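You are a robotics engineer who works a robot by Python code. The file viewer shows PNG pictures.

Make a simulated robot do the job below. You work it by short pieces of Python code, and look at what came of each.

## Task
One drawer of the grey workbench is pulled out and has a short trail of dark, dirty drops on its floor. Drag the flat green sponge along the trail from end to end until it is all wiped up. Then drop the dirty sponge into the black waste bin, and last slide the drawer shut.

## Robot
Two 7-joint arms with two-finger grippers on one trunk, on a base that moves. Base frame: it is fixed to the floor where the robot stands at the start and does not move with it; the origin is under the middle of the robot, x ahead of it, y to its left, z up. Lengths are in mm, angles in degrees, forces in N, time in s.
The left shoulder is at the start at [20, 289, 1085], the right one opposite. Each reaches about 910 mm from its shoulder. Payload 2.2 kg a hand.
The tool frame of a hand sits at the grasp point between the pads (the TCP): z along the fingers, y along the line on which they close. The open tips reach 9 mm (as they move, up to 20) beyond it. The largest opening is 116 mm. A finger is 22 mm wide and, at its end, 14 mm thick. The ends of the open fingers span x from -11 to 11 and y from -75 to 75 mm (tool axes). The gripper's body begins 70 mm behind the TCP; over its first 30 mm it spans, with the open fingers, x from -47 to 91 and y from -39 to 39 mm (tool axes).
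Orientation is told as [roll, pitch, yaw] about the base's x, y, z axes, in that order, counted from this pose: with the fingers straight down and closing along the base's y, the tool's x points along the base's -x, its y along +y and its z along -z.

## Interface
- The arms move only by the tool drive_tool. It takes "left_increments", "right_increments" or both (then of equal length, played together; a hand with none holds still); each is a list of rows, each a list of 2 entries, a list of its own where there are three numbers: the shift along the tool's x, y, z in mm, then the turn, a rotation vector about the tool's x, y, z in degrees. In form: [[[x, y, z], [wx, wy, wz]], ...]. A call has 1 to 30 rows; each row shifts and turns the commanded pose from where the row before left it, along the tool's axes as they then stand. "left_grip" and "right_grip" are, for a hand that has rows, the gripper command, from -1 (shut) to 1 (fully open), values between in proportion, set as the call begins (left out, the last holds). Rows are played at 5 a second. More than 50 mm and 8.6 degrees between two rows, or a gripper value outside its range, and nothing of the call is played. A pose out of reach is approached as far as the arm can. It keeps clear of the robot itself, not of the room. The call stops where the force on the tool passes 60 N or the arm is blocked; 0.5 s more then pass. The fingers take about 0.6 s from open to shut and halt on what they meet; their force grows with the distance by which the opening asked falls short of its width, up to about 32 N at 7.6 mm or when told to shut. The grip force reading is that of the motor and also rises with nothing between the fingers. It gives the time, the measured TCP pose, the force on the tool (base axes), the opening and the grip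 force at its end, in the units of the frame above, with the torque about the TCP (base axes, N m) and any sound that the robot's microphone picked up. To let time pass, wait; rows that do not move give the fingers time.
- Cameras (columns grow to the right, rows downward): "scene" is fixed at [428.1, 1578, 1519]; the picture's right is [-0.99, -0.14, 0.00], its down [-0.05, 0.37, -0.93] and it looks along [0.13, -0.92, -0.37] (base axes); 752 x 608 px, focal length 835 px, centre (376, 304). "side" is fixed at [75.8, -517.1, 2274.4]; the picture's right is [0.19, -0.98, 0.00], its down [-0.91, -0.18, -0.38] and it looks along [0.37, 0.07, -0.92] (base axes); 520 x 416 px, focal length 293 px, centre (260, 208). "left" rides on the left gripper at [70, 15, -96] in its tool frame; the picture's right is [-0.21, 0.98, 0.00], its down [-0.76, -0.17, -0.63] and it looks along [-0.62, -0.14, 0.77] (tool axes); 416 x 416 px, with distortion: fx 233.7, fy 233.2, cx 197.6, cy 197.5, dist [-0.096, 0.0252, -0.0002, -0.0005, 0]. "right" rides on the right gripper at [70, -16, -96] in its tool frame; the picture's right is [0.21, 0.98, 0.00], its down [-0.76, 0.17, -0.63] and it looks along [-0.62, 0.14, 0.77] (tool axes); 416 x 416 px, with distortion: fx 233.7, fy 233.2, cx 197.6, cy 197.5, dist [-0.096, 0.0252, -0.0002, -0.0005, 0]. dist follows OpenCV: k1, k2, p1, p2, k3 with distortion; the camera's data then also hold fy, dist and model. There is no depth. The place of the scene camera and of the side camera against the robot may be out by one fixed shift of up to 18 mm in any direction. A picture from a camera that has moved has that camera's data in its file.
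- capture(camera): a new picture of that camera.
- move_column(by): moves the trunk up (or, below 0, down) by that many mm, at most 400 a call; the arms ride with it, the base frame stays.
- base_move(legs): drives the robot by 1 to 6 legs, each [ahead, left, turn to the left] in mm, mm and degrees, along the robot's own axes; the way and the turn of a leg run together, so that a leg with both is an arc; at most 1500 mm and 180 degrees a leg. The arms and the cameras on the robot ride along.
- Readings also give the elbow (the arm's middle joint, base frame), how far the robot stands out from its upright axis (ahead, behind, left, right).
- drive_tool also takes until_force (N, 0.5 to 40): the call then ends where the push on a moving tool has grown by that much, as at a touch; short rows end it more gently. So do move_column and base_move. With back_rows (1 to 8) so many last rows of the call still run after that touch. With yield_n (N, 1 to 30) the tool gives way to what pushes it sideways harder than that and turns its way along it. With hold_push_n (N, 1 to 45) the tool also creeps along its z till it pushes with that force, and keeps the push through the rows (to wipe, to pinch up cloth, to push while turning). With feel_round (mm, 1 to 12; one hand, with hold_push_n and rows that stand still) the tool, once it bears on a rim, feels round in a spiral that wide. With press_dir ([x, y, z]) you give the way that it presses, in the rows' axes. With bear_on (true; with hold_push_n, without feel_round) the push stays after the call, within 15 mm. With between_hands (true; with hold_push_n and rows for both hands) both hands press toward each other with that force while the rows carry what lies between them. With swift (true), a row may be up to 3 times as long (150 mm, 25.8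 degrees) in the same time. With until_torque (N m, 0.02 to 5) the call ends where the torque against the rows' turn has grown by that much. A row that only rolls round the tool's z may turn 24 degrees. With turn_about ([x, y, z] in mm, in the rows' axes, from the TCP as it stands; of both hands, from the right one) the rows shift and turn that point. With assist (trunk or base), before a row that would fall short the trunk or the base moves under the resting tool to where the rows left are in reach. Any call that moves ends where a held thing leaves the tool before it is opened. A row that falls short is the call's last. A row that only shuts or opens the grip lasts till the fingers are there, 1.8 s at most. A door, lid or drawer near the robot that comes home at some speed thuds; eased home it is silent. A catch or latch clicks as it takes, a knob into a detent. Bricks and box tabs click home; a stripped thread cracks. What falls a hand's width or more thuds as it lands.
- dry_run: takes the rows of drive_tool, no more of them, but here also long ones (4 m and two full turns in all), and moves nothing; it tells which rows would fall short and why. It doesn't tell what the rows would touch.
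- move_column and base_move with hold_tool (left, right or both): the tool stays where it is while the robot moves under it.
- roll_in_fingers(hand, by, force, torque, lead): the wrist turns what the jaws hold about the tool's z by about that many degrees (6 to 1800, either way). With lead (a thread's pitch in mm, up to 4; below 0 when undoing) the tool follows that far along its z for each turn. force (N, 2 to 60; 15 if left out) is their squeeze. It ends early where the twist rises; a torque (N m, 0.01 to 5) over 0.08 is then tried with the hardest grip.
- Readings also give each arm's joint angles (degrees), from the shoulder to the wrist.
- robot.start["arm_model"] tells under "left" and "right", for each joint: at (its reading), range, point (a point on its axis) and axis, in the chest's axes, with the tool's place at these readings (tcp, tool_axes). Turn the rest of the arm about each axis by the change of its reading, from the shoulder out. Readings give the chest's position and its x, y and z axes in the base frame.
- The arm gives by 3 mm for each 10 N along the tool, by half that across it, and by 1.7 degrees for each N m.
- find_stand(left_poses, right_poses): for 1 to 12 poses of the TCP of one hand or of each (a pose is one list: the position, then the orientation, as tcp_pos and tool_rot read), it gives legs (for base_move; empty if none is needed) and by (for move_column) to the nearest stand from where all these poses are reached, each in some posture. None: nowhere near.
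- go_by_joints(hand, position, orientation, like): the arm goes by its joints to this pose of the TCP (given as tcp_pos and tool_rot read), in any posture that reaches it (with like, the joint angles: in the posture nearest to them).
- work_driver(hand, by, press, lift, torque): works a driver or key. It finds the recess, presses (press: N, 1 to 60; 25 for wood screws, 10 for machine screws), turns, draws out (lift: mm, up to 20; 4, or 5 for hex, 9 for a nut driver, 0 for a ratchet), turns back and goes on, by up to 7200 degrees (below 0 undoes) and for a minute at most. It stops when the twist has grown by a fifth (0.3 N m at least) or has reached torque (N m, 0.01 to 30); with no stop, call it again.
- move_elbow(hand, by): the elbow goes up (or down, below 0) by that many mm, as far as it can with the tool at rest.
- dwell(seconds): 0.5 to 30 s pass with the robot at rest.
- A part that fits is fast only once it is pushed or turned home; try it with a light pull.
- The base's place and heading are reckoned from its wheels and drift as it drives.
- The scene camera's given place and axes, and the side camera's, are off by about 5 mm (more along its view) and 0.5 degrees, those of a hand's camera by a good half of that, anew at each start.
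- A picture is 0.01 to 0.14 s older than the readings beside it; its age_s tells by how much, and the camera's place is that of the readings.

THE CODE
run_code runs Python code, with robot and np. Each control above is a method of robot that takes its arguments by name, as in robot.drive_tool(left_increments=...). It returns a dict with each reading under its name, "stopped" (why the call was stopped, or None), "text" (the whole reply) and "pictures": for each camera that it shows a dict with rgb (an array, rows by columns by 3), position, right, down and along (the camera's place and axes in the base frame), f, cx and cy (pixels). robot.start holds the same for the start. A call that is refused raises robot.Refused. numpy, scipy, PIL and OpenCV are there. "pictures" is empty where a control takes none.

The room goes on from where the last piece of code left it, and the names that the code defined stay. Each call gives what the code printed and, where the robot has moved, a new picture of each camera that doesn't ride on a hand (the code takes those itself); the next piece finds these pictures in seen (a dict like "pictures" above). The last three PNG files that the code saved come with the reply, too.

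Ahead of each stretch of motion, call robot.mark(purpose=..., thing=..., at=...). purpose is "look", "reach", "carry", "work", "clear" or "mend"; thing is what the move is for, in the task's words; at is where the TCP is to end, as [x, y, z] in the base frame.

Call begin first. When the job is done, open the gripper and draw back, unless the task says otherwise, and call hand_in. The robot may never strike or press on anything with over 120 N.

Request:
begin()

```text
The code runs in /workdir/runs/start0.
time_s: 0.0
left_tcp_pos: [494.1, 431.2, 1202.6]
left_tool_rot: [-0.1, 0.1, 0.0]
left_contact_force: [-0.1, 0.4, -0.5]
left_torque: [-0.01, 0.0, 0.0]
left_width: 114.6
left_gripper_force: 0.0
left_joint angles: [160.3, 3.3, -18.9, 76.1, 3.4, -84.0, -19.3]
left_elbow: [167.3, 318.0, 1414.7]
right_tcp_pos: [520.2, -45.7, 1216.7]
right_tool_rot: [-0.1, 0.2, -0.1]
right_contact_force: [-0.8, -0.6, 0.8]
right_torque: [-0.02, 0.0, 0.02]
right_width: 114.2
right_gripper_force: 0.0
right_joint angles: [130.0, 4.6, 79.4, 56.2, 127.2, 106.2, -126.8]
right_elbow: [303.4, -287.8, 1316.6]
trunk travel left (down, up): [-228.0, 262.0]
robot x, y, heading: [-0.8, -3.6, -0.1]
stands out: [573.0, 311.0, 507.0, 363.0]
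chest position: [4.1, 1.2, 1083.0]
chest axes: [[1.0, 0.0, -0.0041], [0.0, 1.0, -0.0015], [0.0041, 0.0015, 1.0]]
at 0 s; pictures: scene, side
```

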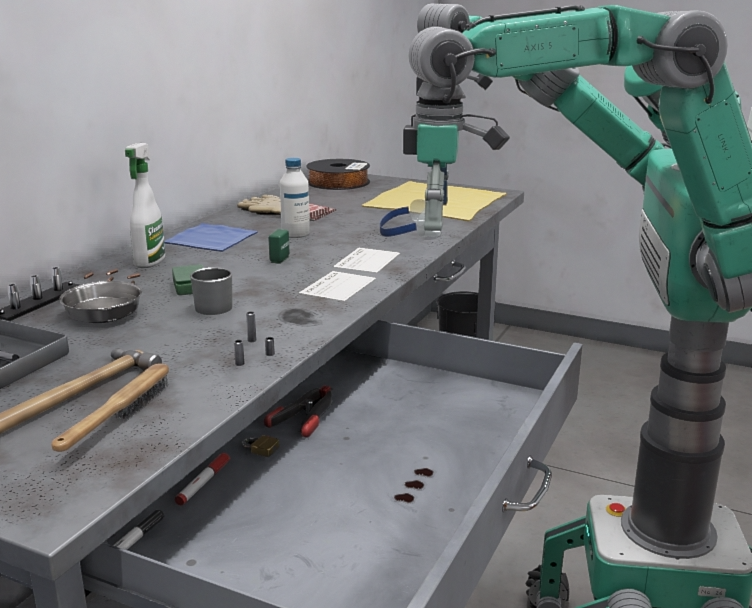

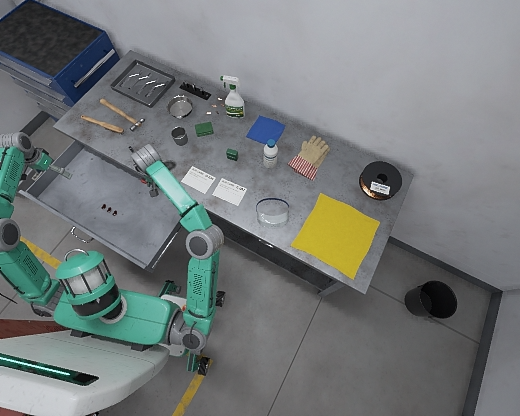

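```python
import cv2, json
from PIL import Image
print(robot.start.keys())
print(robot.start['arm_model'])
P={}
for c in ['scene','side','left','right']:
    r=robot.capture(camera=c)
    P[c]=r['pictures'][c]
    print(c,{k:v for k,v in P[c].items() if k!='rgb'})
def save(n,a,s=1):
    im=Image.fromarray(a)
    if s!=1: im=im.resize((int(im.width*s),int(im.height*s)),Image.BICUBIC)
    im.save(n)
save('side.png',P['side']['rgb'],2.5)
save('l.png',P['left']['rgb'],2)
save('r.png',P['right']['rgb'],2)
```

```text
dict_keys(['stopped', 'text', 'time_s', 'left_tcp_pos', 'left_tool_rot', 'left_contact_force', 'left_torque', 'left_width', 'left_gripper_force', 'left_joint angles', 'left_elbow', 'right_tcp_pos', 'right_tool_rot', 'right_contact_force', 'right_torque', 'right_width', 'right_gripper_force', 'right_joint angles', 'right_elbow', 'trunk travel left (down, up)', 'robot x, y, heading', 'stands out', 'chest position', 'chest axes', 'pictures', 'arm_model'])
{'left': {'at': [160.33, 3.3, -18.94, 76.13, 3.37, -84.03, -19.27], 'range': [[-66.0, 170.0], [-23.0, 147.0], [-147.0, 147.0], [2.0, 144.0], [-164.0, 164.0], [-115.0, 115.0], [-172.0, 172.0]], 'point': [[15.5, 214.0, 1.4], [15.5, 286.9, 1.5], [51.8, 293.1, 104.4], [164.1, 317.5, 333.9], [268.6, 352.1, 354.6], [483.3, 427.2, 332.5], [483.7, 427.3, 277.5]], 'axis': [[0.0, -1.0, -0.0015], [-0.943, -0.0005, 0.3328], [-0.3322, -0.0562, -0.9415], [-0.3242, 0.9442, 0.058], [-0.9395, -0.3285, 0.0965], [0.3301, -0.9439, 0.0005], [-0.0074, -0.0021, 1.0]], 'slides': [False, False, False, False, False, False, False], 'tcp': [484.8, 427.6, 124.9], 'tool_axes': [[-1.0, -0.0001, -0.0074], [-0.0001, 1.0, 0.0021], [0.0074, 0.0021, -1.0]]}, 'right': {'at': [129.95, 4.63, 79.36, 56.15, 127.22, 106.2, -126.82], 'range': [[-66.0, 170.0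], [-23.0, 147.0], [-147.0, 147.0], [2.0, 144.0], [-164.0, 164.0], [-115.0, 115.0], [-172.0, 172.0]], 'point': [[15.5, -217.3, 0.8], [15.5, -290.2, 0.7], [98.7, -299.2, 70.9], [298.3, -289.3, 232.0], [376.6, -225.9, 280.8], [507.6, -50.4, 345.9], [508.0, -50.3, 290.9]], 'axis': [[0.0, -1.0, -0.0015], [0.6453, 0.0012, -0.7639], [0.7614, -0.0817, 0.6431], [-0.6228, 0.1829, 0.7607], [0.5734, 0.7682, 0.2848], [-0.8006, 0.5992, -0.0044], [0.0071, 0.0021, -1.0]], 'slides': [False, False, False, False, False, False, False], 'tcp': [509.1, -50.0, 138.3], 'tool_axes': [[-1.0, -0.0001, -0.0071], [-0.0001, 1.0, 0.0021], [0.0071, 0.0021, -1.0]]}}
scene {'position': array([ 428.1, 1578. , 1519. ]), 'right': array([-0.9901, -0.14  ,  0.    ]), 'down': array([-0.0521,  0.3683, -0.9282]), 'along': array([ 0.13  , -0.9191, -0.372 ]), 'f': 835.2, 'cx': 376.0, 'cy': 304.0, 'age_s': 0.03}
side {'position': array([  75.8, -517.1, 2274.4]), 'right': array([ 0.1928, -0.9812,  0.    ]), 'down': array([-0.907 , -0.1782, -0.3815]), 'along': array([ 0.3744,  0.0736, -0.9244]), 'f': 292.9, 'cx': 260.0, 'cy': 208.0, 'age_s': 0.041}
left {'position': array([ 423.7,  447.6, 1298.4]), 'right': array([ 2.147e-01,  9.767e-01, -9.000e-04]), 'down': array([ 0.7564, -0.1657,  0.6328]), 'along': array([ 0.6179, -0.1365, -0.7743]), 'f': 233.7, 'cx': 197.6, 'cy': 197.5, 'fy': 233.2, 'dist': array([-0.096 ,  0.0252, -0.0002, -0.0005,  0.    ]), 'model': 'radial', 'age_s': 0.032}
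right {'position': array([ 448.3,  -59.9, 1313.6]), 'right': array([-0.2153,  0.9766, -0.0019]), 'down': array([0.7568, 0.168 , 0.6317]), 'along': array([ 0.6172,  0.1346, -0.7752]), 'f': 233.7, 'cx': 197.6, 'cy': 197.5, 'fy': 233.2, 'dist': array([-0.096 ,  0.0252, -0.0002, -0.0005,  0.    ]), 'model': 'radial', 'age_s': 0.046}
at 0 s; pictures: side.png, l.png, r.png
```

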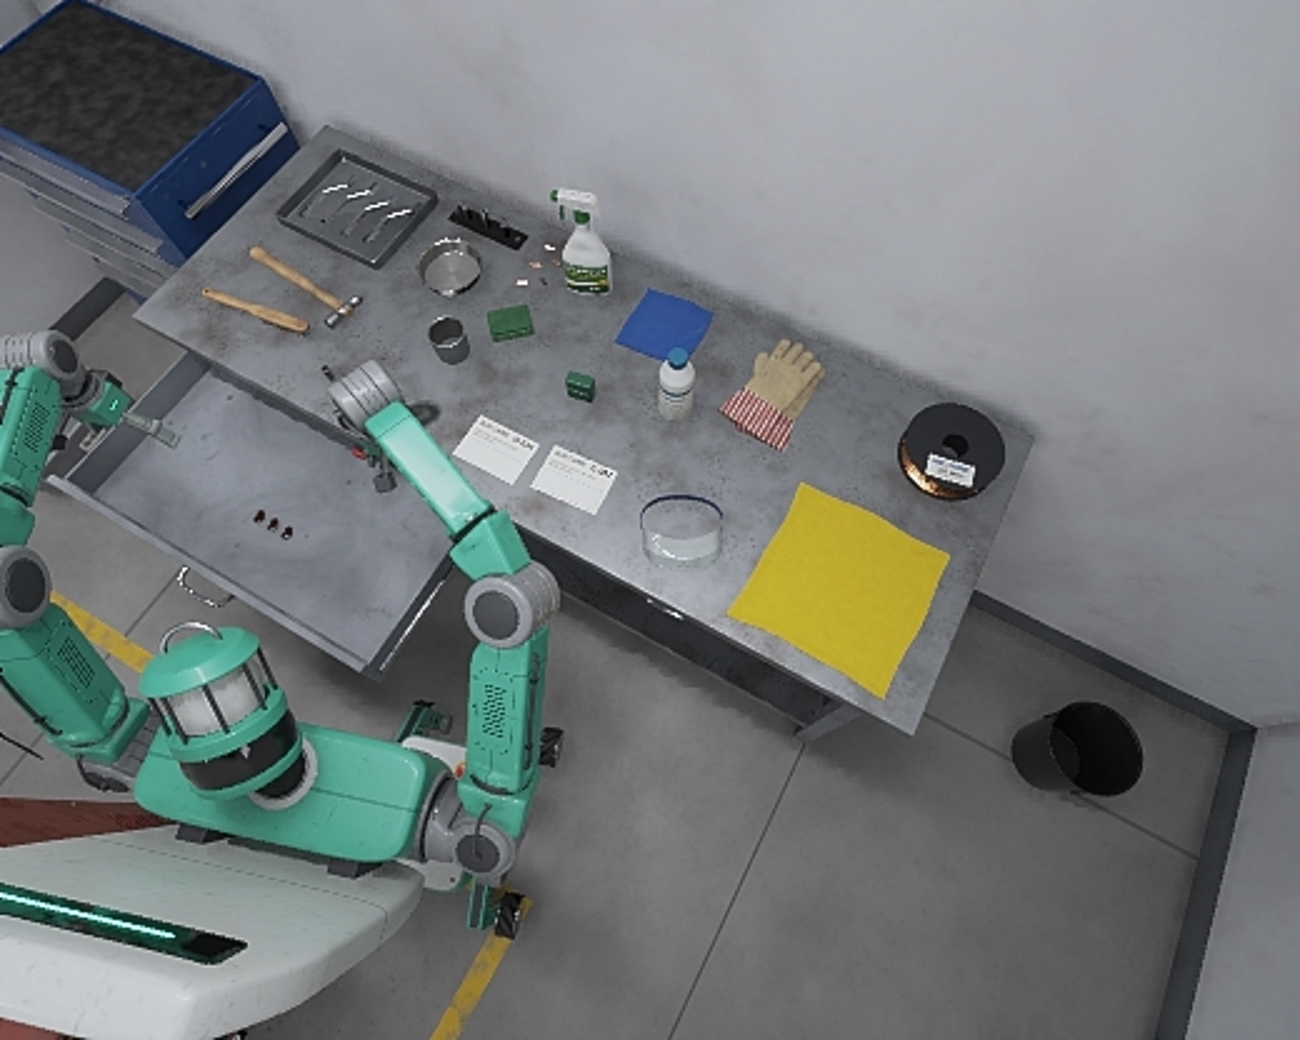

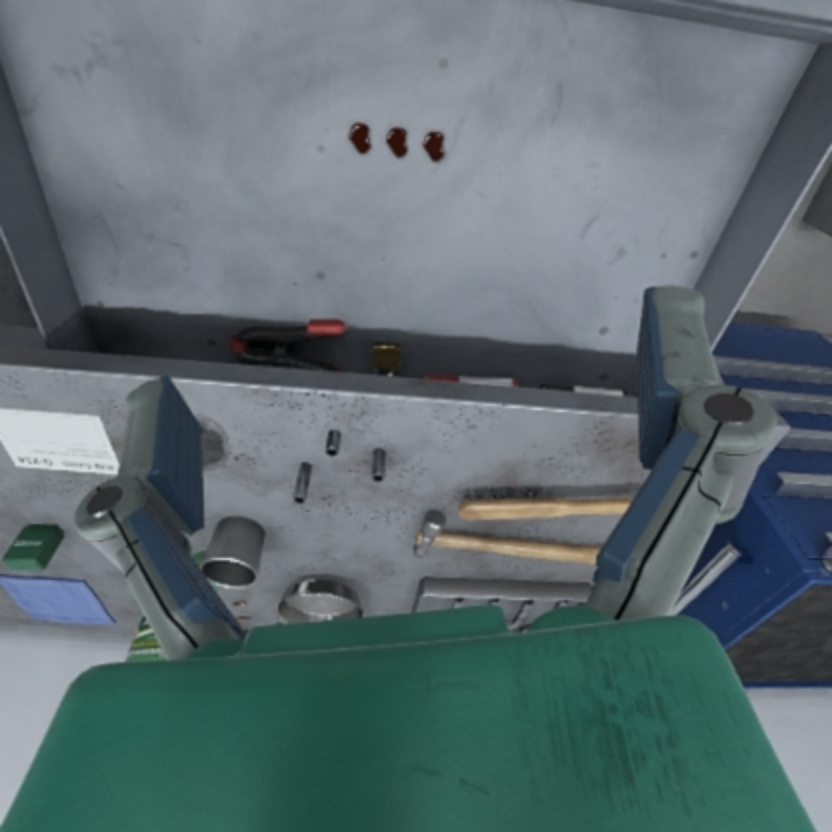

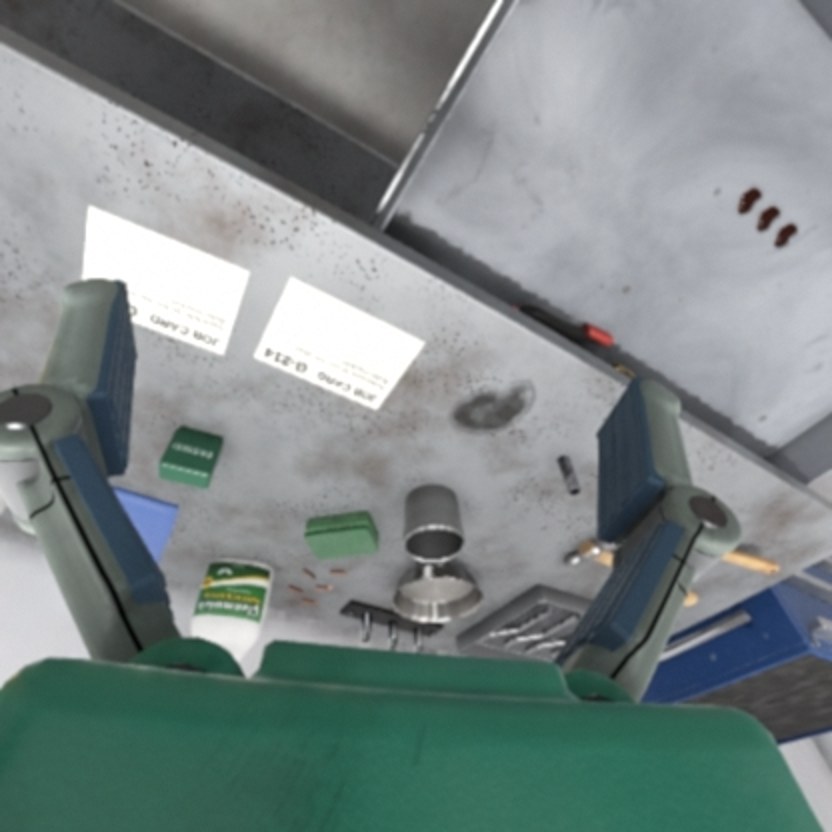

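```python
def crop(n,p,x0,y0,x1,y1,s,grid=10):
    a=p['rgb'] if isinstance(p,dict) else p
    im=cv2.resize(a[y0:y1,x0:x1],None,fx=s,fy=s,interpolation=cv2.INTER_CUBIC)
    if grid:
        for x in range((x0//grid+1)*grid,x1,grid):
            X=int((x-x0+0.5)*s); cv2.line(im,(X,0),(X,8),(255,255,0),1); cv2.putText(im,str(x),(X-12,20),0,0.35,(255,255,0),1)
        for y in range((y0//grid+1)*grid,y1,grid):
            Y=int((y-y0+0.5)*s); cv2.line(im,(0,Y),(8,Y),(255,255,0),1); cv2.putText(im,str(y),(10,Y+4),0,0.35,(255,255,0),1)
    Image.fromarray(im).save(n)
crop('a.png',P['scene'],150,215,310,330,6)
crop('b.png',P['side'],160,105,250,170,10)
crop('c.png',P['right'],135,230,245,310,9)
```

```text
at 0 s; pictures: a.png, b.png, c.png
```

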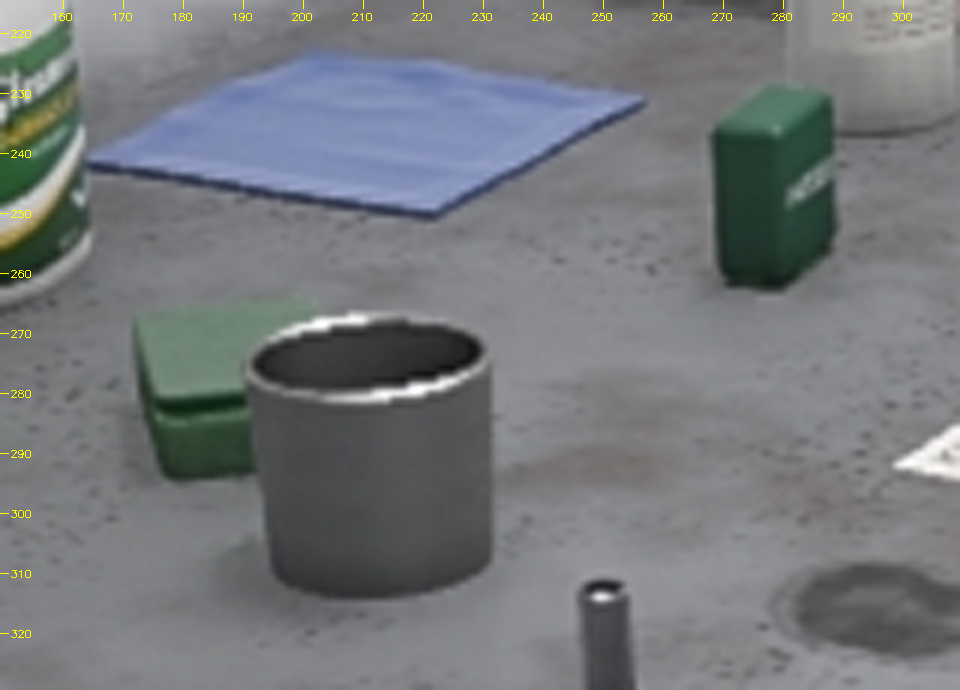

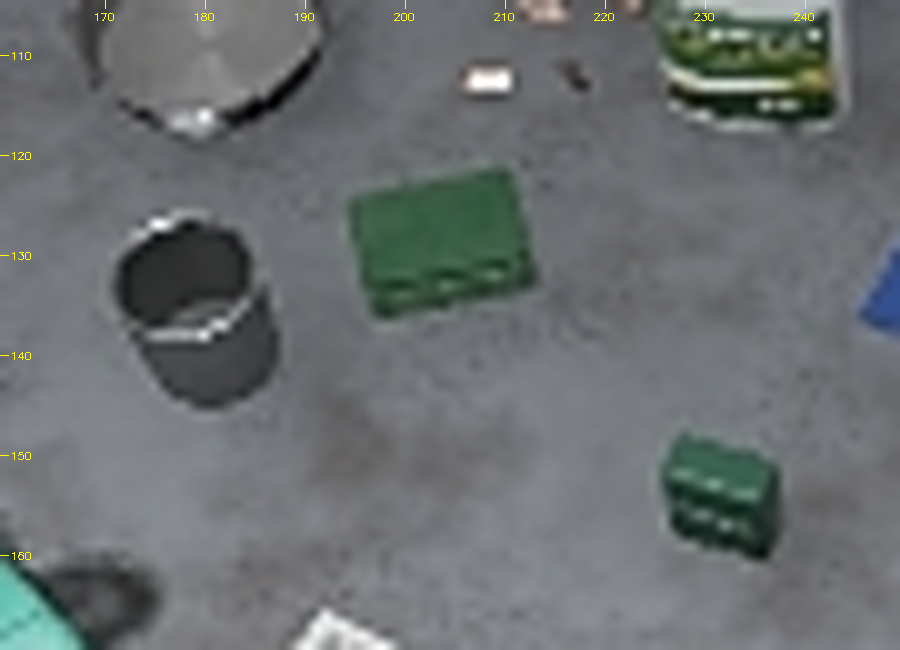

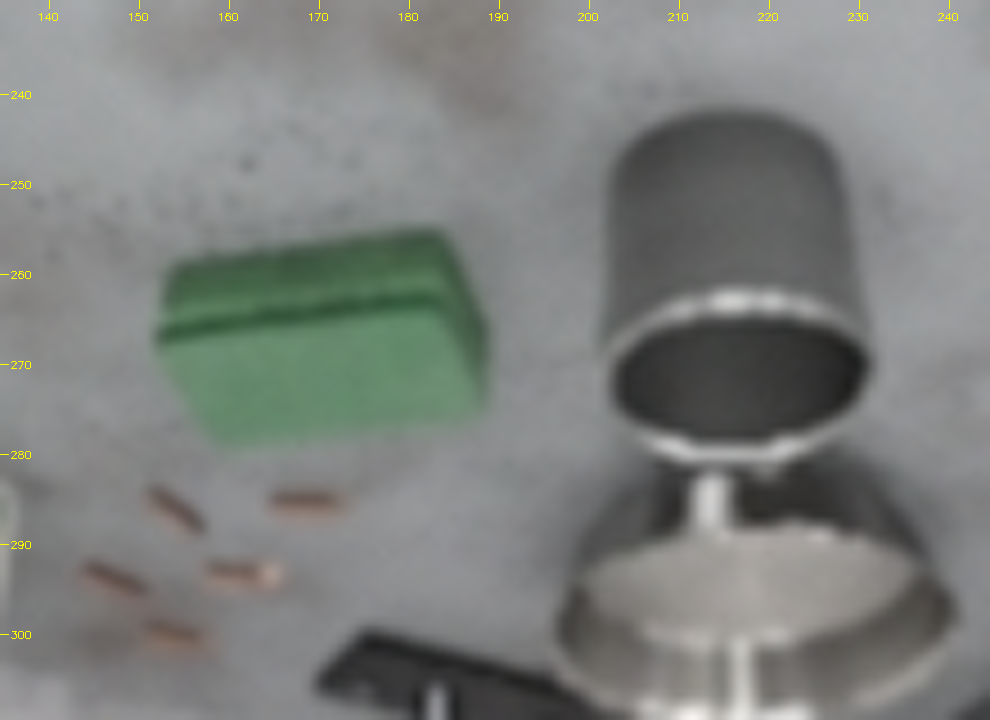

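```python
from scipy.spatial.transform import Rotation as Rot
from scipy import ndimage as ndi
def KD(p):
    K=np.array([[p['f'],0,p['cx']],[0,p.get('fy',p['f']),p['cy']],[0,0,1.]])
    return K,np.array(p.get('dist',np.zeros(5)),float)
def Rm(p): return np.array([p['right'],p['down'],p['along']],float).T
def ray(p,uv):
    K,D=KD(p)
    x=cv2.undistortPointsIter(np.array([[uv]],float),K,D,None,None,(3,100,1e-9))[0,0]
    d=Rm(p)@np.array([x[0],x[1],1.]); return np.array(p['position'],float),d/np.linalg.norm(d)
def proj(p,X):
    K,D=KD(p); X=np.atleast_2d(np.array(X,float))
    Xc=(X-p['position'])@Rm(p)
    return cv2.projectPoints(Xc,np.zeros(3),np.zeros(3),K,D)[0][:,0].squeeze()
def onz(p,uv,z):
    o,d=ray(p,uv); return o+d*(z-o[2])/d[2]
def tri(obs):
    A=np.zeros((3,3));b=np.zeros(3)
    for p,uv in obs:
        o,d=ray(p,uv);M=np.eye(3)-np.outer(d,d);A+=M;b+=M@o
    X=np.linalg.solve(A,b)
    return X.round(1),[ (proj(p,X)-uv).round(1).tolist() for p,uv in obs]
def blobs(p,box,th=70):
    x0,y0,x1,y1=box
    a=p['rgb'][y0:y1,x0:x1].astype(float)
    m=a[...,1]<th
    l,n=ndi.label(m)
    return [(round(np.nonzero(l==i)[1].mean()+x0,1),round(np.nonzero(l==i)[0].mean()+y0,1),int((l==i).sum())) for i in range(1,n+1)]
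for c,b in [('scene',(385,460,440,510)),('side',(95,198,125,222)),('left',(165,55,230,90)),('right',(362,88,405,130))]:
    print(c,blobs(P[c],b,80))
crop('a.png',P['scene'],290,235,410,310,8)
crop('b.png',P['side'],170,155,260,215,10)
crop('c.png',P['right'],30,90,230,215,5)
```

```text
scene [(np.float64(423.8), np.float64(471.8), 113), (np.float64(414.2), np.float64(484.3), 119), (np.float64(404.3), np.float64(497.3), 129)]
side [(np.float64(103.6), np.float64(206.2), 14), (np.float64(108.8), np.float64(209.2), 13), (np.float64(114.5), np.float64(212.5), 13), (np.float64(114.0), np.float64(215.0), 1)]
left [(np.float64(180.0), np.float64(68.8), 105), (np.float64(176.0), np.float64(63.0), 1), (np.float64(198.6), np.float64(70.5), 109), (np.float64(217.0), np.float64(72.7), 107)]
right [(np.float64(374.2), np.float64(99.7), 68), (np.float64(383.5), np.float64(108.7), 61), (np.float64(392.2), np.float64(117.1), 59)]
at 0 s; pictures: a.png, b.png, c.png
```

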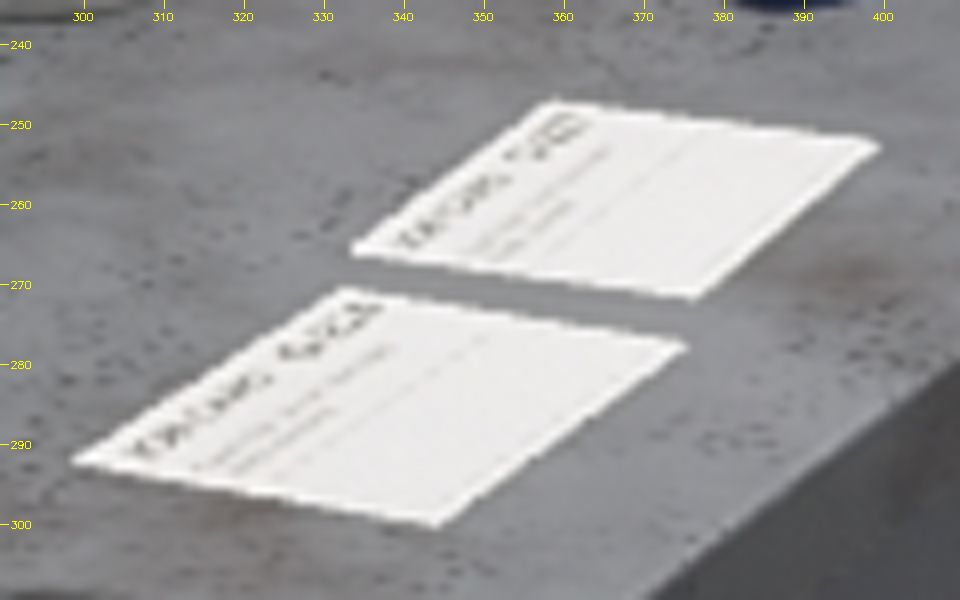

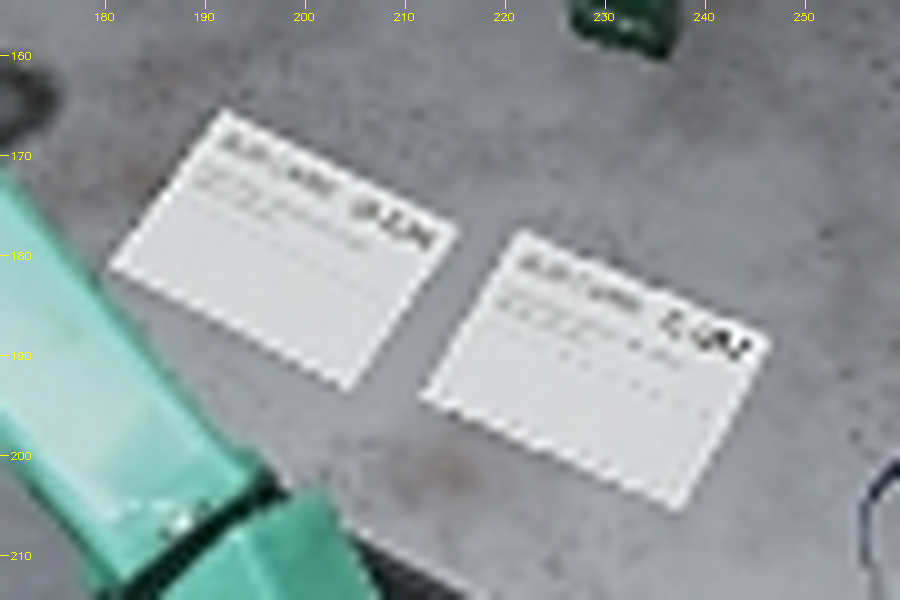

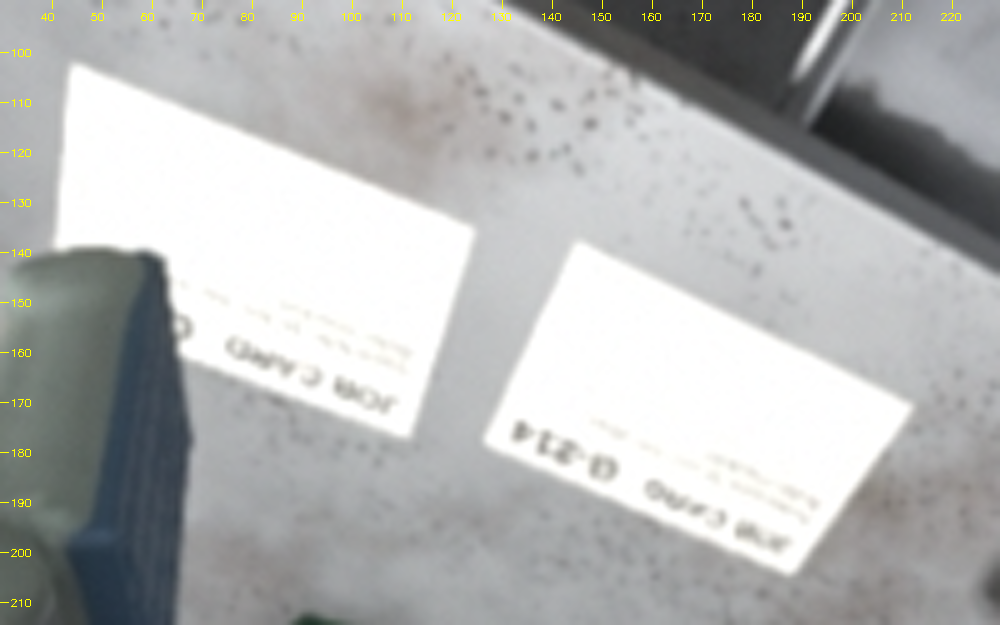

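```python
from scipy.optimize import least_squares
LM={
'BTL':dict(scene=(298.2,292.0),side=(192,165.2),right=(188.5,205)),
'BTR':dict(scene=(332.3,270.2),side=(215.5,177.5),right=(126.3,178)),
'BBR':dict(scene=(376,277.5),side=(204.5,193.8),right=(145.3,137.4)),
'BBL':dict(scene=(344.3,300.5),side=(180.3,181),right=(212.7,170.7),left=(49.5,207.5)),
'CTL':dict(scene=(333,265.8),side=(221.7,177.3),right=(112,177.3)),
'CBL':dict(scene=(376.3,272),side=(211.4,194.3),right=(125,135)),
'CBR':dict(scene=(400,252.4),side=(237.5,205.7),right=(44,102)),
'd1':dict(scene=(423.8,471.8),side=(114.5,212.7),left=(180,68.8),right=(374.2,99.7)),
'd2':dict(scene=(414.2,484.3),side=(108.8,209.4),left=(198.6,70.5),right=(383.5,108.7)),
'd3':dict(scene=(404.3,497.3),side=(103.6,206.3),left=(217,72.7),right=(392.2,117.1)),
}
for k,v in LM.items(): print(k,tri([(P[c],uv) for c,uv in v.items()]))
def adj(p,t,w):
    q=dict(p);R=Rot.from_rotvec(np.radians(w)).as_matrix()@Rm(p)
    q['position']=np.array(p['position'])+t;q['right'],q['down'],q['along']=R.T;return q
def bundle(P,LM,cams,flat=[]):
    names=list(LM)
    X0=np.array([tri([(P[c],uv) for c,uv in LM[k].items()])[0] for k in names])
    n=len(cams)
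    def un(x):
        sh=x[:3];Q={}
        for i,c in enumerate(cams):
            t=x[3+6*i:6+6*i];w=x[6+6*i:9+6*i]
            Q[c]=adj(P[c],t+(sh if c in('scene','side') else 0),w)
        return Q,x[3+6*n:].reshape(-1,3)
    def f(x):
        Q,X=un(x);r=list(x[:3]/10)
        for i,c in enumerate(cams):
            s=1 if c in('scene','side') else .6
            r+=list(x[3+6*i:6+6*i]/(4*s))+list(x[6+6*i:9+6*i]/(.4*s))
        for k,Xk in zip(names,X):
            for c,uv in LM[k].items(): r+=list((proj(Q[c],Xk)-uv)/.5)
        for g in flat:
            z=np.array([X[names.index(k)][2] for k in g]);r+=list((z-z.mean())/.3)
        return np.array(r)
    s=least_squares(f,np.r_[np.zeros(3+6*n),X0.ravel()])
    Q,X=un(s.x);print('cost',s.cost,s.x[:3].round(1),s.x[3:3+6*n].reshape(-1,6).round(2))
    return Q,dict(zip(names,X.round(1)))
Q,X=bundle(P,LM,['scene','side','left','right'],[['BTL','BTR','BBR','BBL','CTL','CBL','CBR'],['d1','d2','d3']])
print(X)
crop('a.png',P['scene'],400,320,620,608,4,20)
crop('b.png',P['side'],10,130,200,285,6,10)
crop('c.png',P['side'],340,220,520,350,6,10)
```

```text
BTL (array([ 8.108e+02, -4.000e-01,  8.962e+02]), [[1.6, 0.8], [0.6, -0.2], [1.1, 1.2]])
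BTR (array([ 764.1, -145.7,  896. ]), [[2.7, 0.5], [1.0, -0.4], [2.3, 1.6]])
BBR (array([ 660.5, -113.1,  895.7]), [[3.0, 0.6], [1.0, -0.5], [2.2, 2.2]])
BBL (array([703.5,  30.1, 897.9]), [[4.0, -0.4], [1.0, 0.2], [0.9, 1.1], [3.0, 1.4]])
CTL (array([ 769.8, -177.5,  895.6]), [[2.1, 0.3], [0.8, -0.1], [2.1, 1.8]])
CBL (array([ 664.3, -150.4,  895.7]), [[3.4, 0.3], [1.2, -0.4], [3.2, 2.7]])
CBR (array([ 627.5, -297.3,  896.8]), [[3.4, -0.5], [1.1, -0.4], [4.4, 3.0]])
d1 (array([508.8, 394.7, 746.8]), [[3.9, -1.0], [0.7, 0.2], [2.2, 0.3], [-0.9, 2.0]])
d2 (array([521.2, 433.2, 746.9]), [[3.9, -0.9], [0.8, 0.3], [2.4, 0.5], [-0.8, 1.7]])
d3 (array([533.7, 470.9, 746.3]), [[3.7, -0.8], [0.6, 0.2], [2.2, 0.4], [-1.1, 1.5]])
cost 6.029112993636622 [ 1.4 -5.3 -0.6] [[ 0.3  -0.31  0.15 -0.16  0.16 -0.44]
 [-0.07 -0.54 -0.24 -0.07  0.09  0.08]
 [-0.87  0.31  2.02 -0.15  0.04  0.17]
 [ 0.79 -0.01 -1.99 -0.05 -0.   -0.1 ]]
{'BTL': array([801.4,  -6.2, 902. ]), 'BTR': array([ 755.7, -150.1,  901.9]), 'BBR': array([ 653.4, -117.5,  901.9]), 'BBL': array([698.5,  25.8, 901.9]), 'CTL': array([ 760.2, -180.8,  901.9]), 'CBL': array([ 657. , -155.2,  901.9]), 'CBR': array([ 620.7, -301. ,  901.9]), 'd1': array([505.6, 389.4, 749. ]), 'd2': array([518. , 427.7, 749. ]), 'd3': array([530.3, 465.5, 749. ])}
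at 0 s; pictures: a.png, b.png, c.png
```

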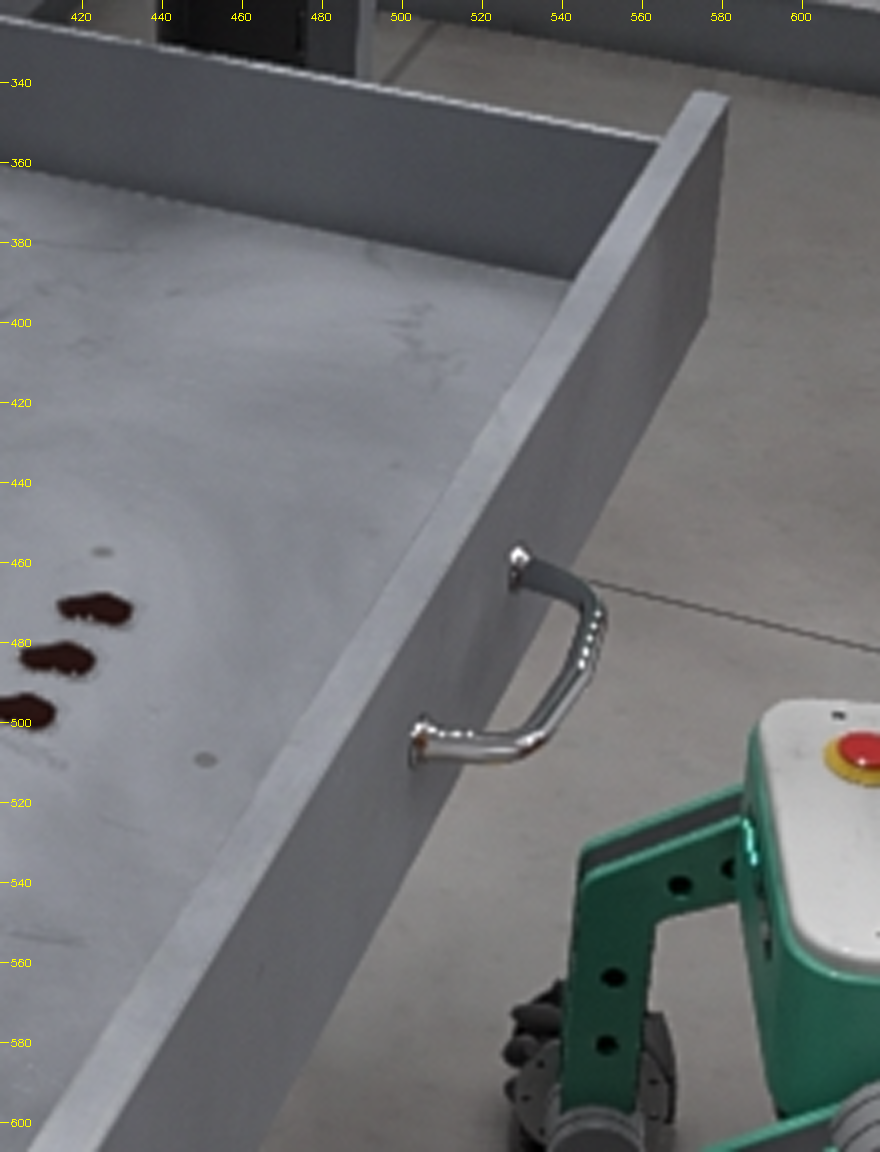

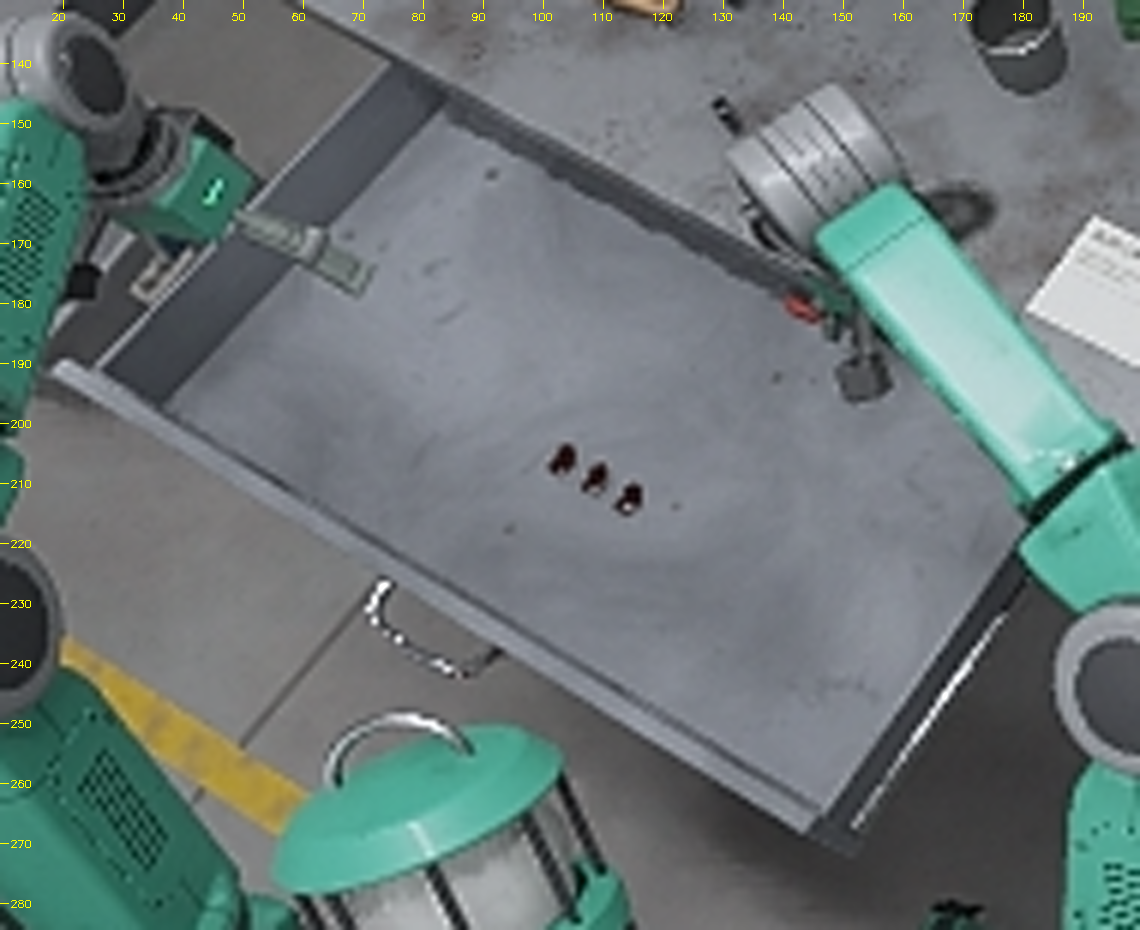

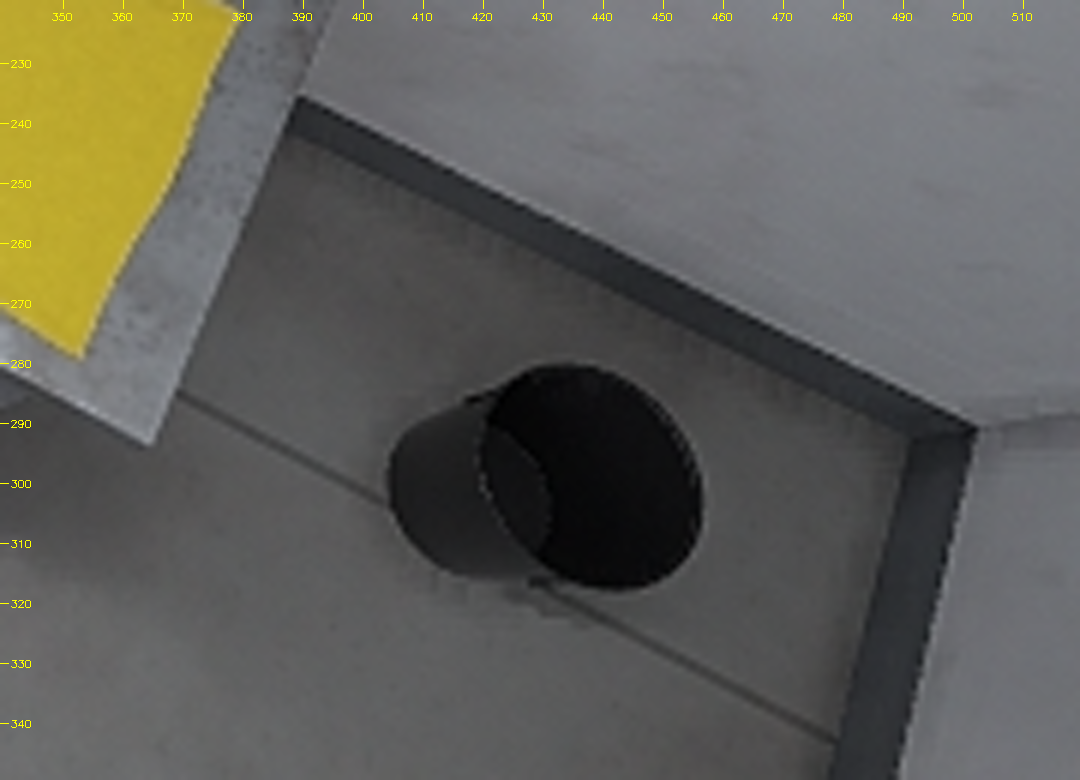

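```python
S,D_,L_,R_=Q['scene'],Q['side'],Q['left'],Q['right']
print('bench corners')
for uv in [(364.5,293.5),(53.5,126),(131,50),(413,174)]: print(onz(D_,uv,901).round())
for uv in [(49,556),(524,191)]: print(onz(S,uv,901).round())
print('front top right outer',tri([(S,(582,344)),(D_,(143.5,268.5))]))
print('front top right inner',tri([(S,(573.5,342)),(D_,(145.7,265.5))]))
print('sponge')
# top corners
sp=[ [(D_,(194.3,124.3)),(R_,(188.7,275.5)),(S,(176,280.7))],
     [(D_,(210.7,121.2)),(R_,(159,279.7)),(S,(172,267))],
     [(D_,(212.5,129.5)),(R_,(151.8,267.6)),(S,(202,264))],
     [(D_,(195.7,132.7)),(R_,(183.5,263.7))]]
for o in sp: print(tri(o))
print('bottom',onz(R_,(183.3,255),901),onz(R_,(153.5,259),901),onz(S,(177.5,294.3),901),onz(D_,(197,136.6),901),onz(D_,(213.3,133.2),901))
print('cup top',tri([(S,(211,274)),(D_,(178,132)),(R_,(216.6,271.5))]))
print('tin top',tri([(S,(278,233)),(D_,(231.5,151))]))
print('spray top',tri([(S,(138,146)),(D_,(231,78))]))
print('bottle top',tri([(S,(293,160)),(D_,(271,142.5))]))
print('bin bottom',onz(D_,(418,302),5))
print('bin top',tri([(S,(466,302)),(D_,(438,299))]))
for z in (250,280,300): print([onz(D_,uv,z).round() for uv in [(419,297),(457,302),(434,280),(442,318)]])
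crop('a.png',P['scene'],400,180,560,360,5,10)
crop('b.png',P['scene'],0,300,420,608,2,20)
```

```text
bench corners
[ 312. -960.  901.]
[898. 842. 901.]
[1557.  624.  901.]
[  981. -1175.   901.]
[898. 853. 901.]
[ 311. -949.  901.]
front top right outer (array([229.8,  77.6, 858.4]), [[0.1, 0.0], [0.0, -0.1]])
front top right inner (array([245.4,  71.9, 859. ]), [[0.0, 0.0], [0.0, -0.0]])
sponge
(array([1043.2,   42.5,  932.9]), [[0.0, 0.0], [0.0, -0.1], [-0.1, -0.1]])
(array([1083.1,  -40.7,  932.6]), [[-0.2, -0.2], [-0.2, -0.7], [-0.3, -0.5]])
(array([1026.5,  -66.7,  933.3]), [[-0.1, 0.3], [-0.1, -0.1], [-0.7, -0.5]])
(array([989.1,  18.1, 933.3]), [[0.1, 0.1], [0.2, 0.2]])
bottom [992.53721548  15.92928022 901.        ] [1031.21223203  -65.83957882  901.        ] [1044.48002947   37.64591204  901.        ] [987.38716122  17.59141666 901.        ] [1027.65294919  -66.50514516  901.        ]
cup top (array([948.9,  98.1, 971.7]), [[-0.2, -0.1], [-0.0, 0.1], [-0.1, -0.0]])
tin top (array([ 891.9, -210.2,  964.9]), [[-0.3, -0.1], [-0.0, 0.1]])
spray top (array([1182.7, -157.3, 1165.7]), [[-0.5, -0.4], [0.0, 0.3]])
bottle top (array([ 899.1, -415.1, 1089. ]), [[-0.0, 0.0], [-0.0, 0.0]])
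bin bottom [  481.1516487  -1636.79949558     5.        ]
bin top (array([  481.5, -1642.6,   257.5]), [[0.0, 0.0], [-0.0, -0.1]])
[array([  471., -1523.,   250.]), array([  488., -1769.,   250.]), array([  604., -1624.,   250.]), array([  367., -1668.,   250.])]
[array([  465., -1508.,   280.]), array([  481., -1751.,   280.]), array([  596., -1608.,   280.]), array([  362., -1651.,   280.])]
[array([  461., -1499.,   300.]), array([  477., -1738.,   300.]), array([  591., -1597.,   300.]), array([  360., -1640.,   300.])]
at 0 s; pictures: a.png, b.png
```

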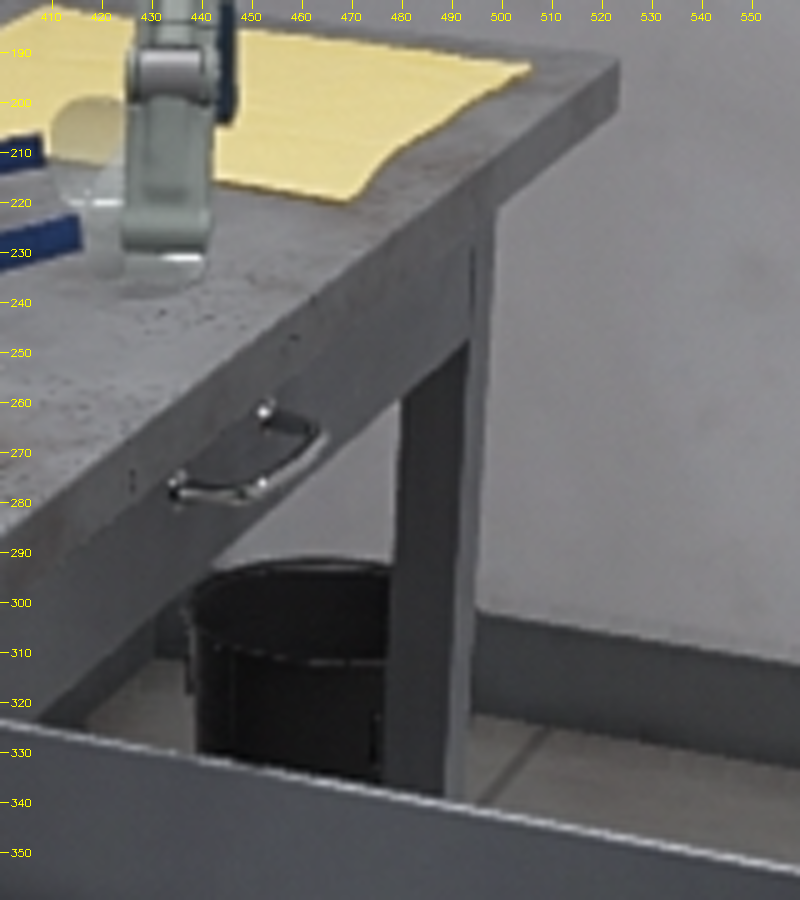

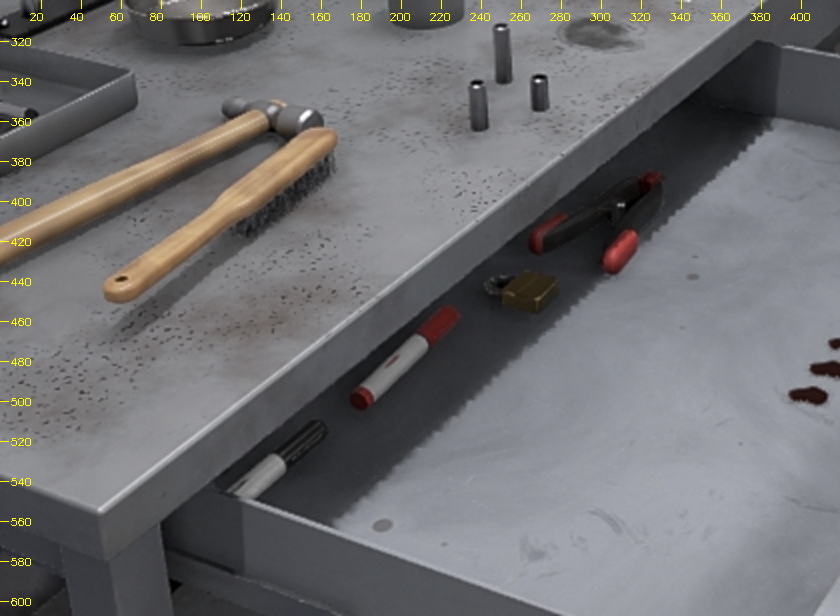

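```python
th=np.radians(-18.0); nv=np.array([np.cos(th),np.sin(th),0]); uv_=np.array([-np.sin(th),np.cos(th),0]); zv=np.array([0,0,1.])
def ab(p): p=np.array(p,float); return np.array([p@nv,p@uv_,p[2]]).round(1)
def W(a,b,z): return a*nv+b*uv_+z*zv
def gam(p,g=.5): return (255*(p['rgb']/255.)**g).astype(np.uint8)
for uv in [(57,0),(198,82),(0,13),(180,108)]:
    print(uv,[ab(onz(R_,uv,z)) for z in (0,150,250,735,860)])
print('wheels',[onz(D_,uv,60).round() for uv in [(224,293),(222,306),(212,358),(207,375),(180,287)]])
print('scene wheel',[onz(S,uv,60).round() for uv in [(527,585),(545,590)]])
print('room corner',ab(onz(D_,(491,293),0)),ab(onz(D_,(462,415),0)),ab(onz(D_,(387,243),0)))
crop('a.png',gam(P['right']),0,0,260,140,4,20)
crop('b.png',gam(P['side']),130,200,390,400,4.5,20)
crop('c.png',gam(P['scene']),480,130,752,608,2.4,20)
```

```text
(57, 0) [array([ 698.2, -507.5,    0. ]), array([ 669.3, -440.1,  150. ]), array([ 650.1, -395.2,  250. ]), array([ 556.7, -177.3,  735. ]), array([ 532.6, -121.1,  860. ])]
(198, 82) [array([693., 225.,   0.]), array([664.7, 208.6, 150. ]), array([645.8, 197.7, 250. ]), array([554.4, 144.8, 735. ]), array([530.8, 131.1, 860. ])]
(0, 13) [array([ 877.2, -735.8,    0. ]), array([ 827.8, -642.3,  150. ]), array([ 794.9, -580. ,  250. ]), array([ 635.4, -277.6,  735. ]), array([ 594.2, -199.7,  860. ])]
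(180, 108) [array([862.6, 208. ,   0. ]), array([814.9, 193.6, 150. ]), array([783.1, 184. , 250. ]), array([628.9, 137.3, 735. ]), array([589.2, 125.3, 860. ])]
wheels [array([ 260., -221.,   60.]), array([ 170., -228.,   60.]), array([-167., -243.,   60.]), array([-271., -236.,   60.]), array([239., 107.,  60.])]
scene wheel [array([ 270., -186.,   60.]), array([ 225., -173.,   60.])]
room corner [ 1295.1 -1868.4     0. ] [  421.5 -1877.      0. ] [ 1282.6 -1054.2     0. ]
at 0 s; pictures: a.png, b.png, c.png
```

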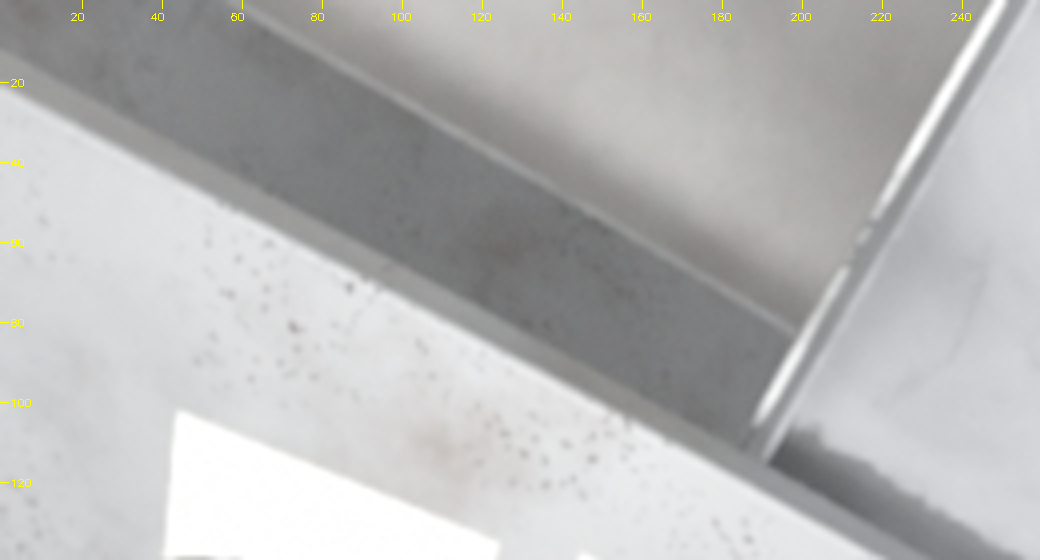

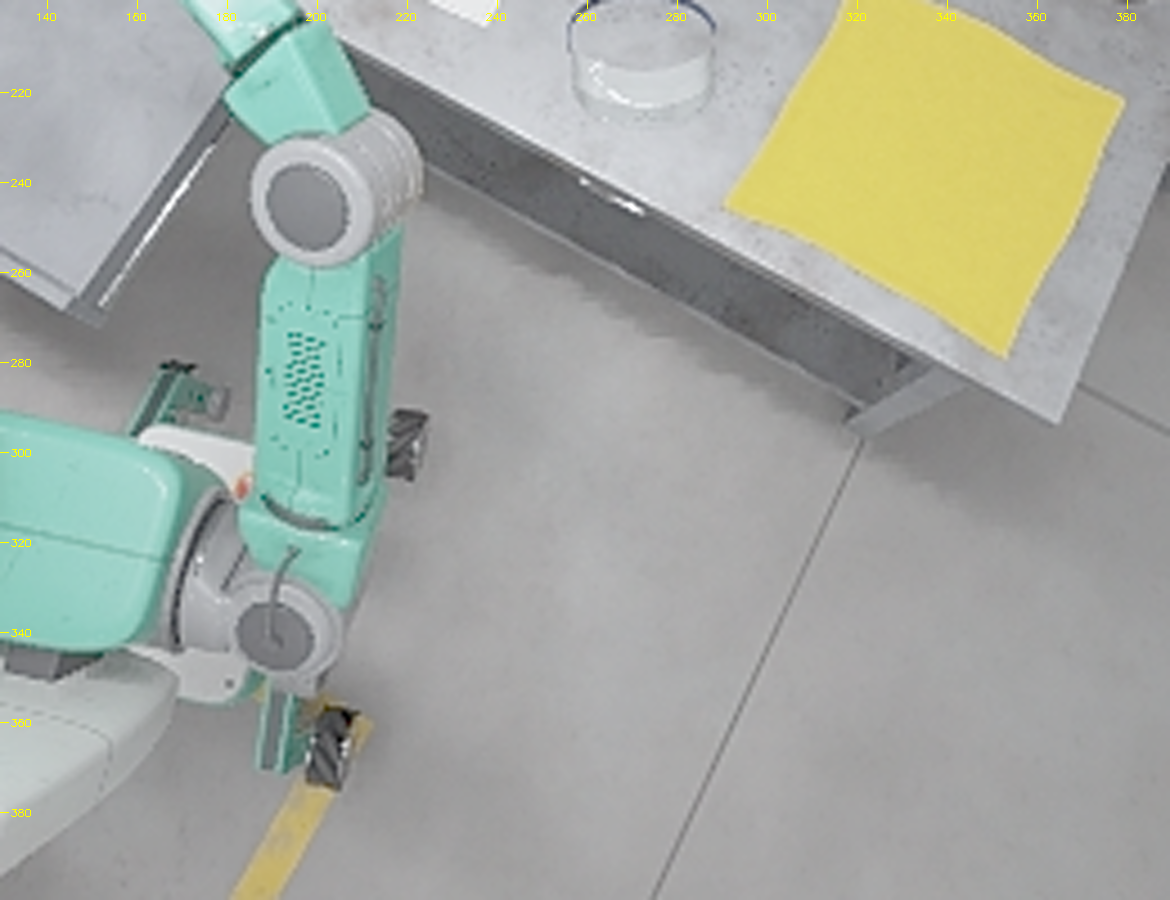

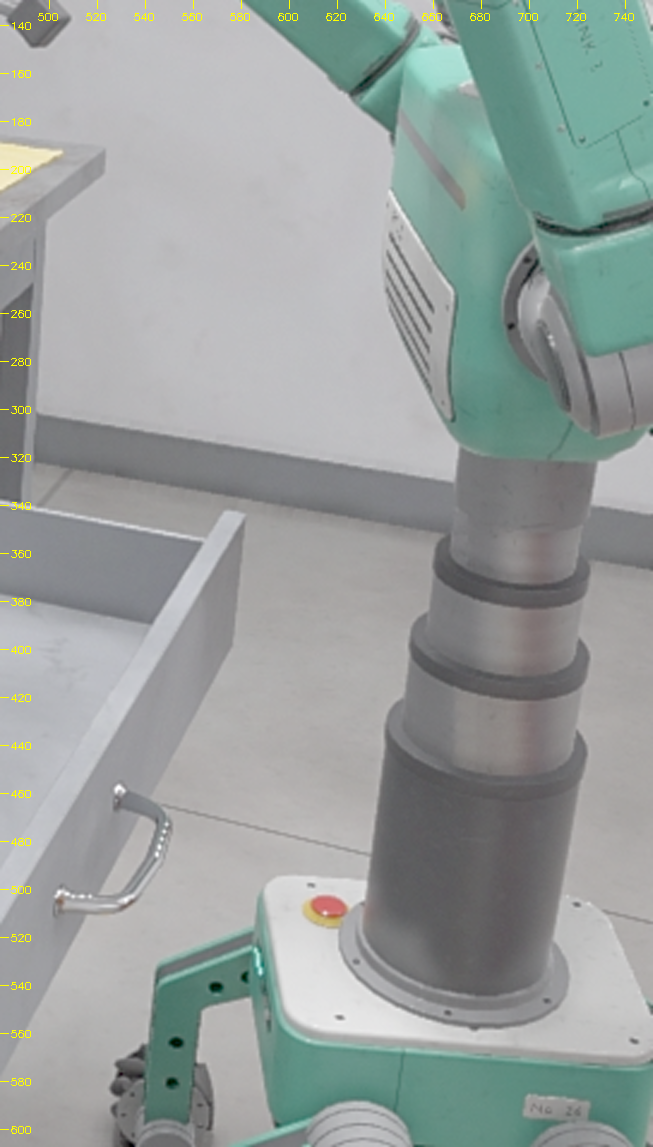

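```python
crop('a.png',gam(P['scene']),0,500,200,608,5,20)
crop('b.png',gam(P['side']),0,90,120,240,7,10)
crop('c.png',gam(P['left']),0,0,416,260,2.6,20)
```

```text
at 0 s; pictures: a.png, b.png, c.png
```

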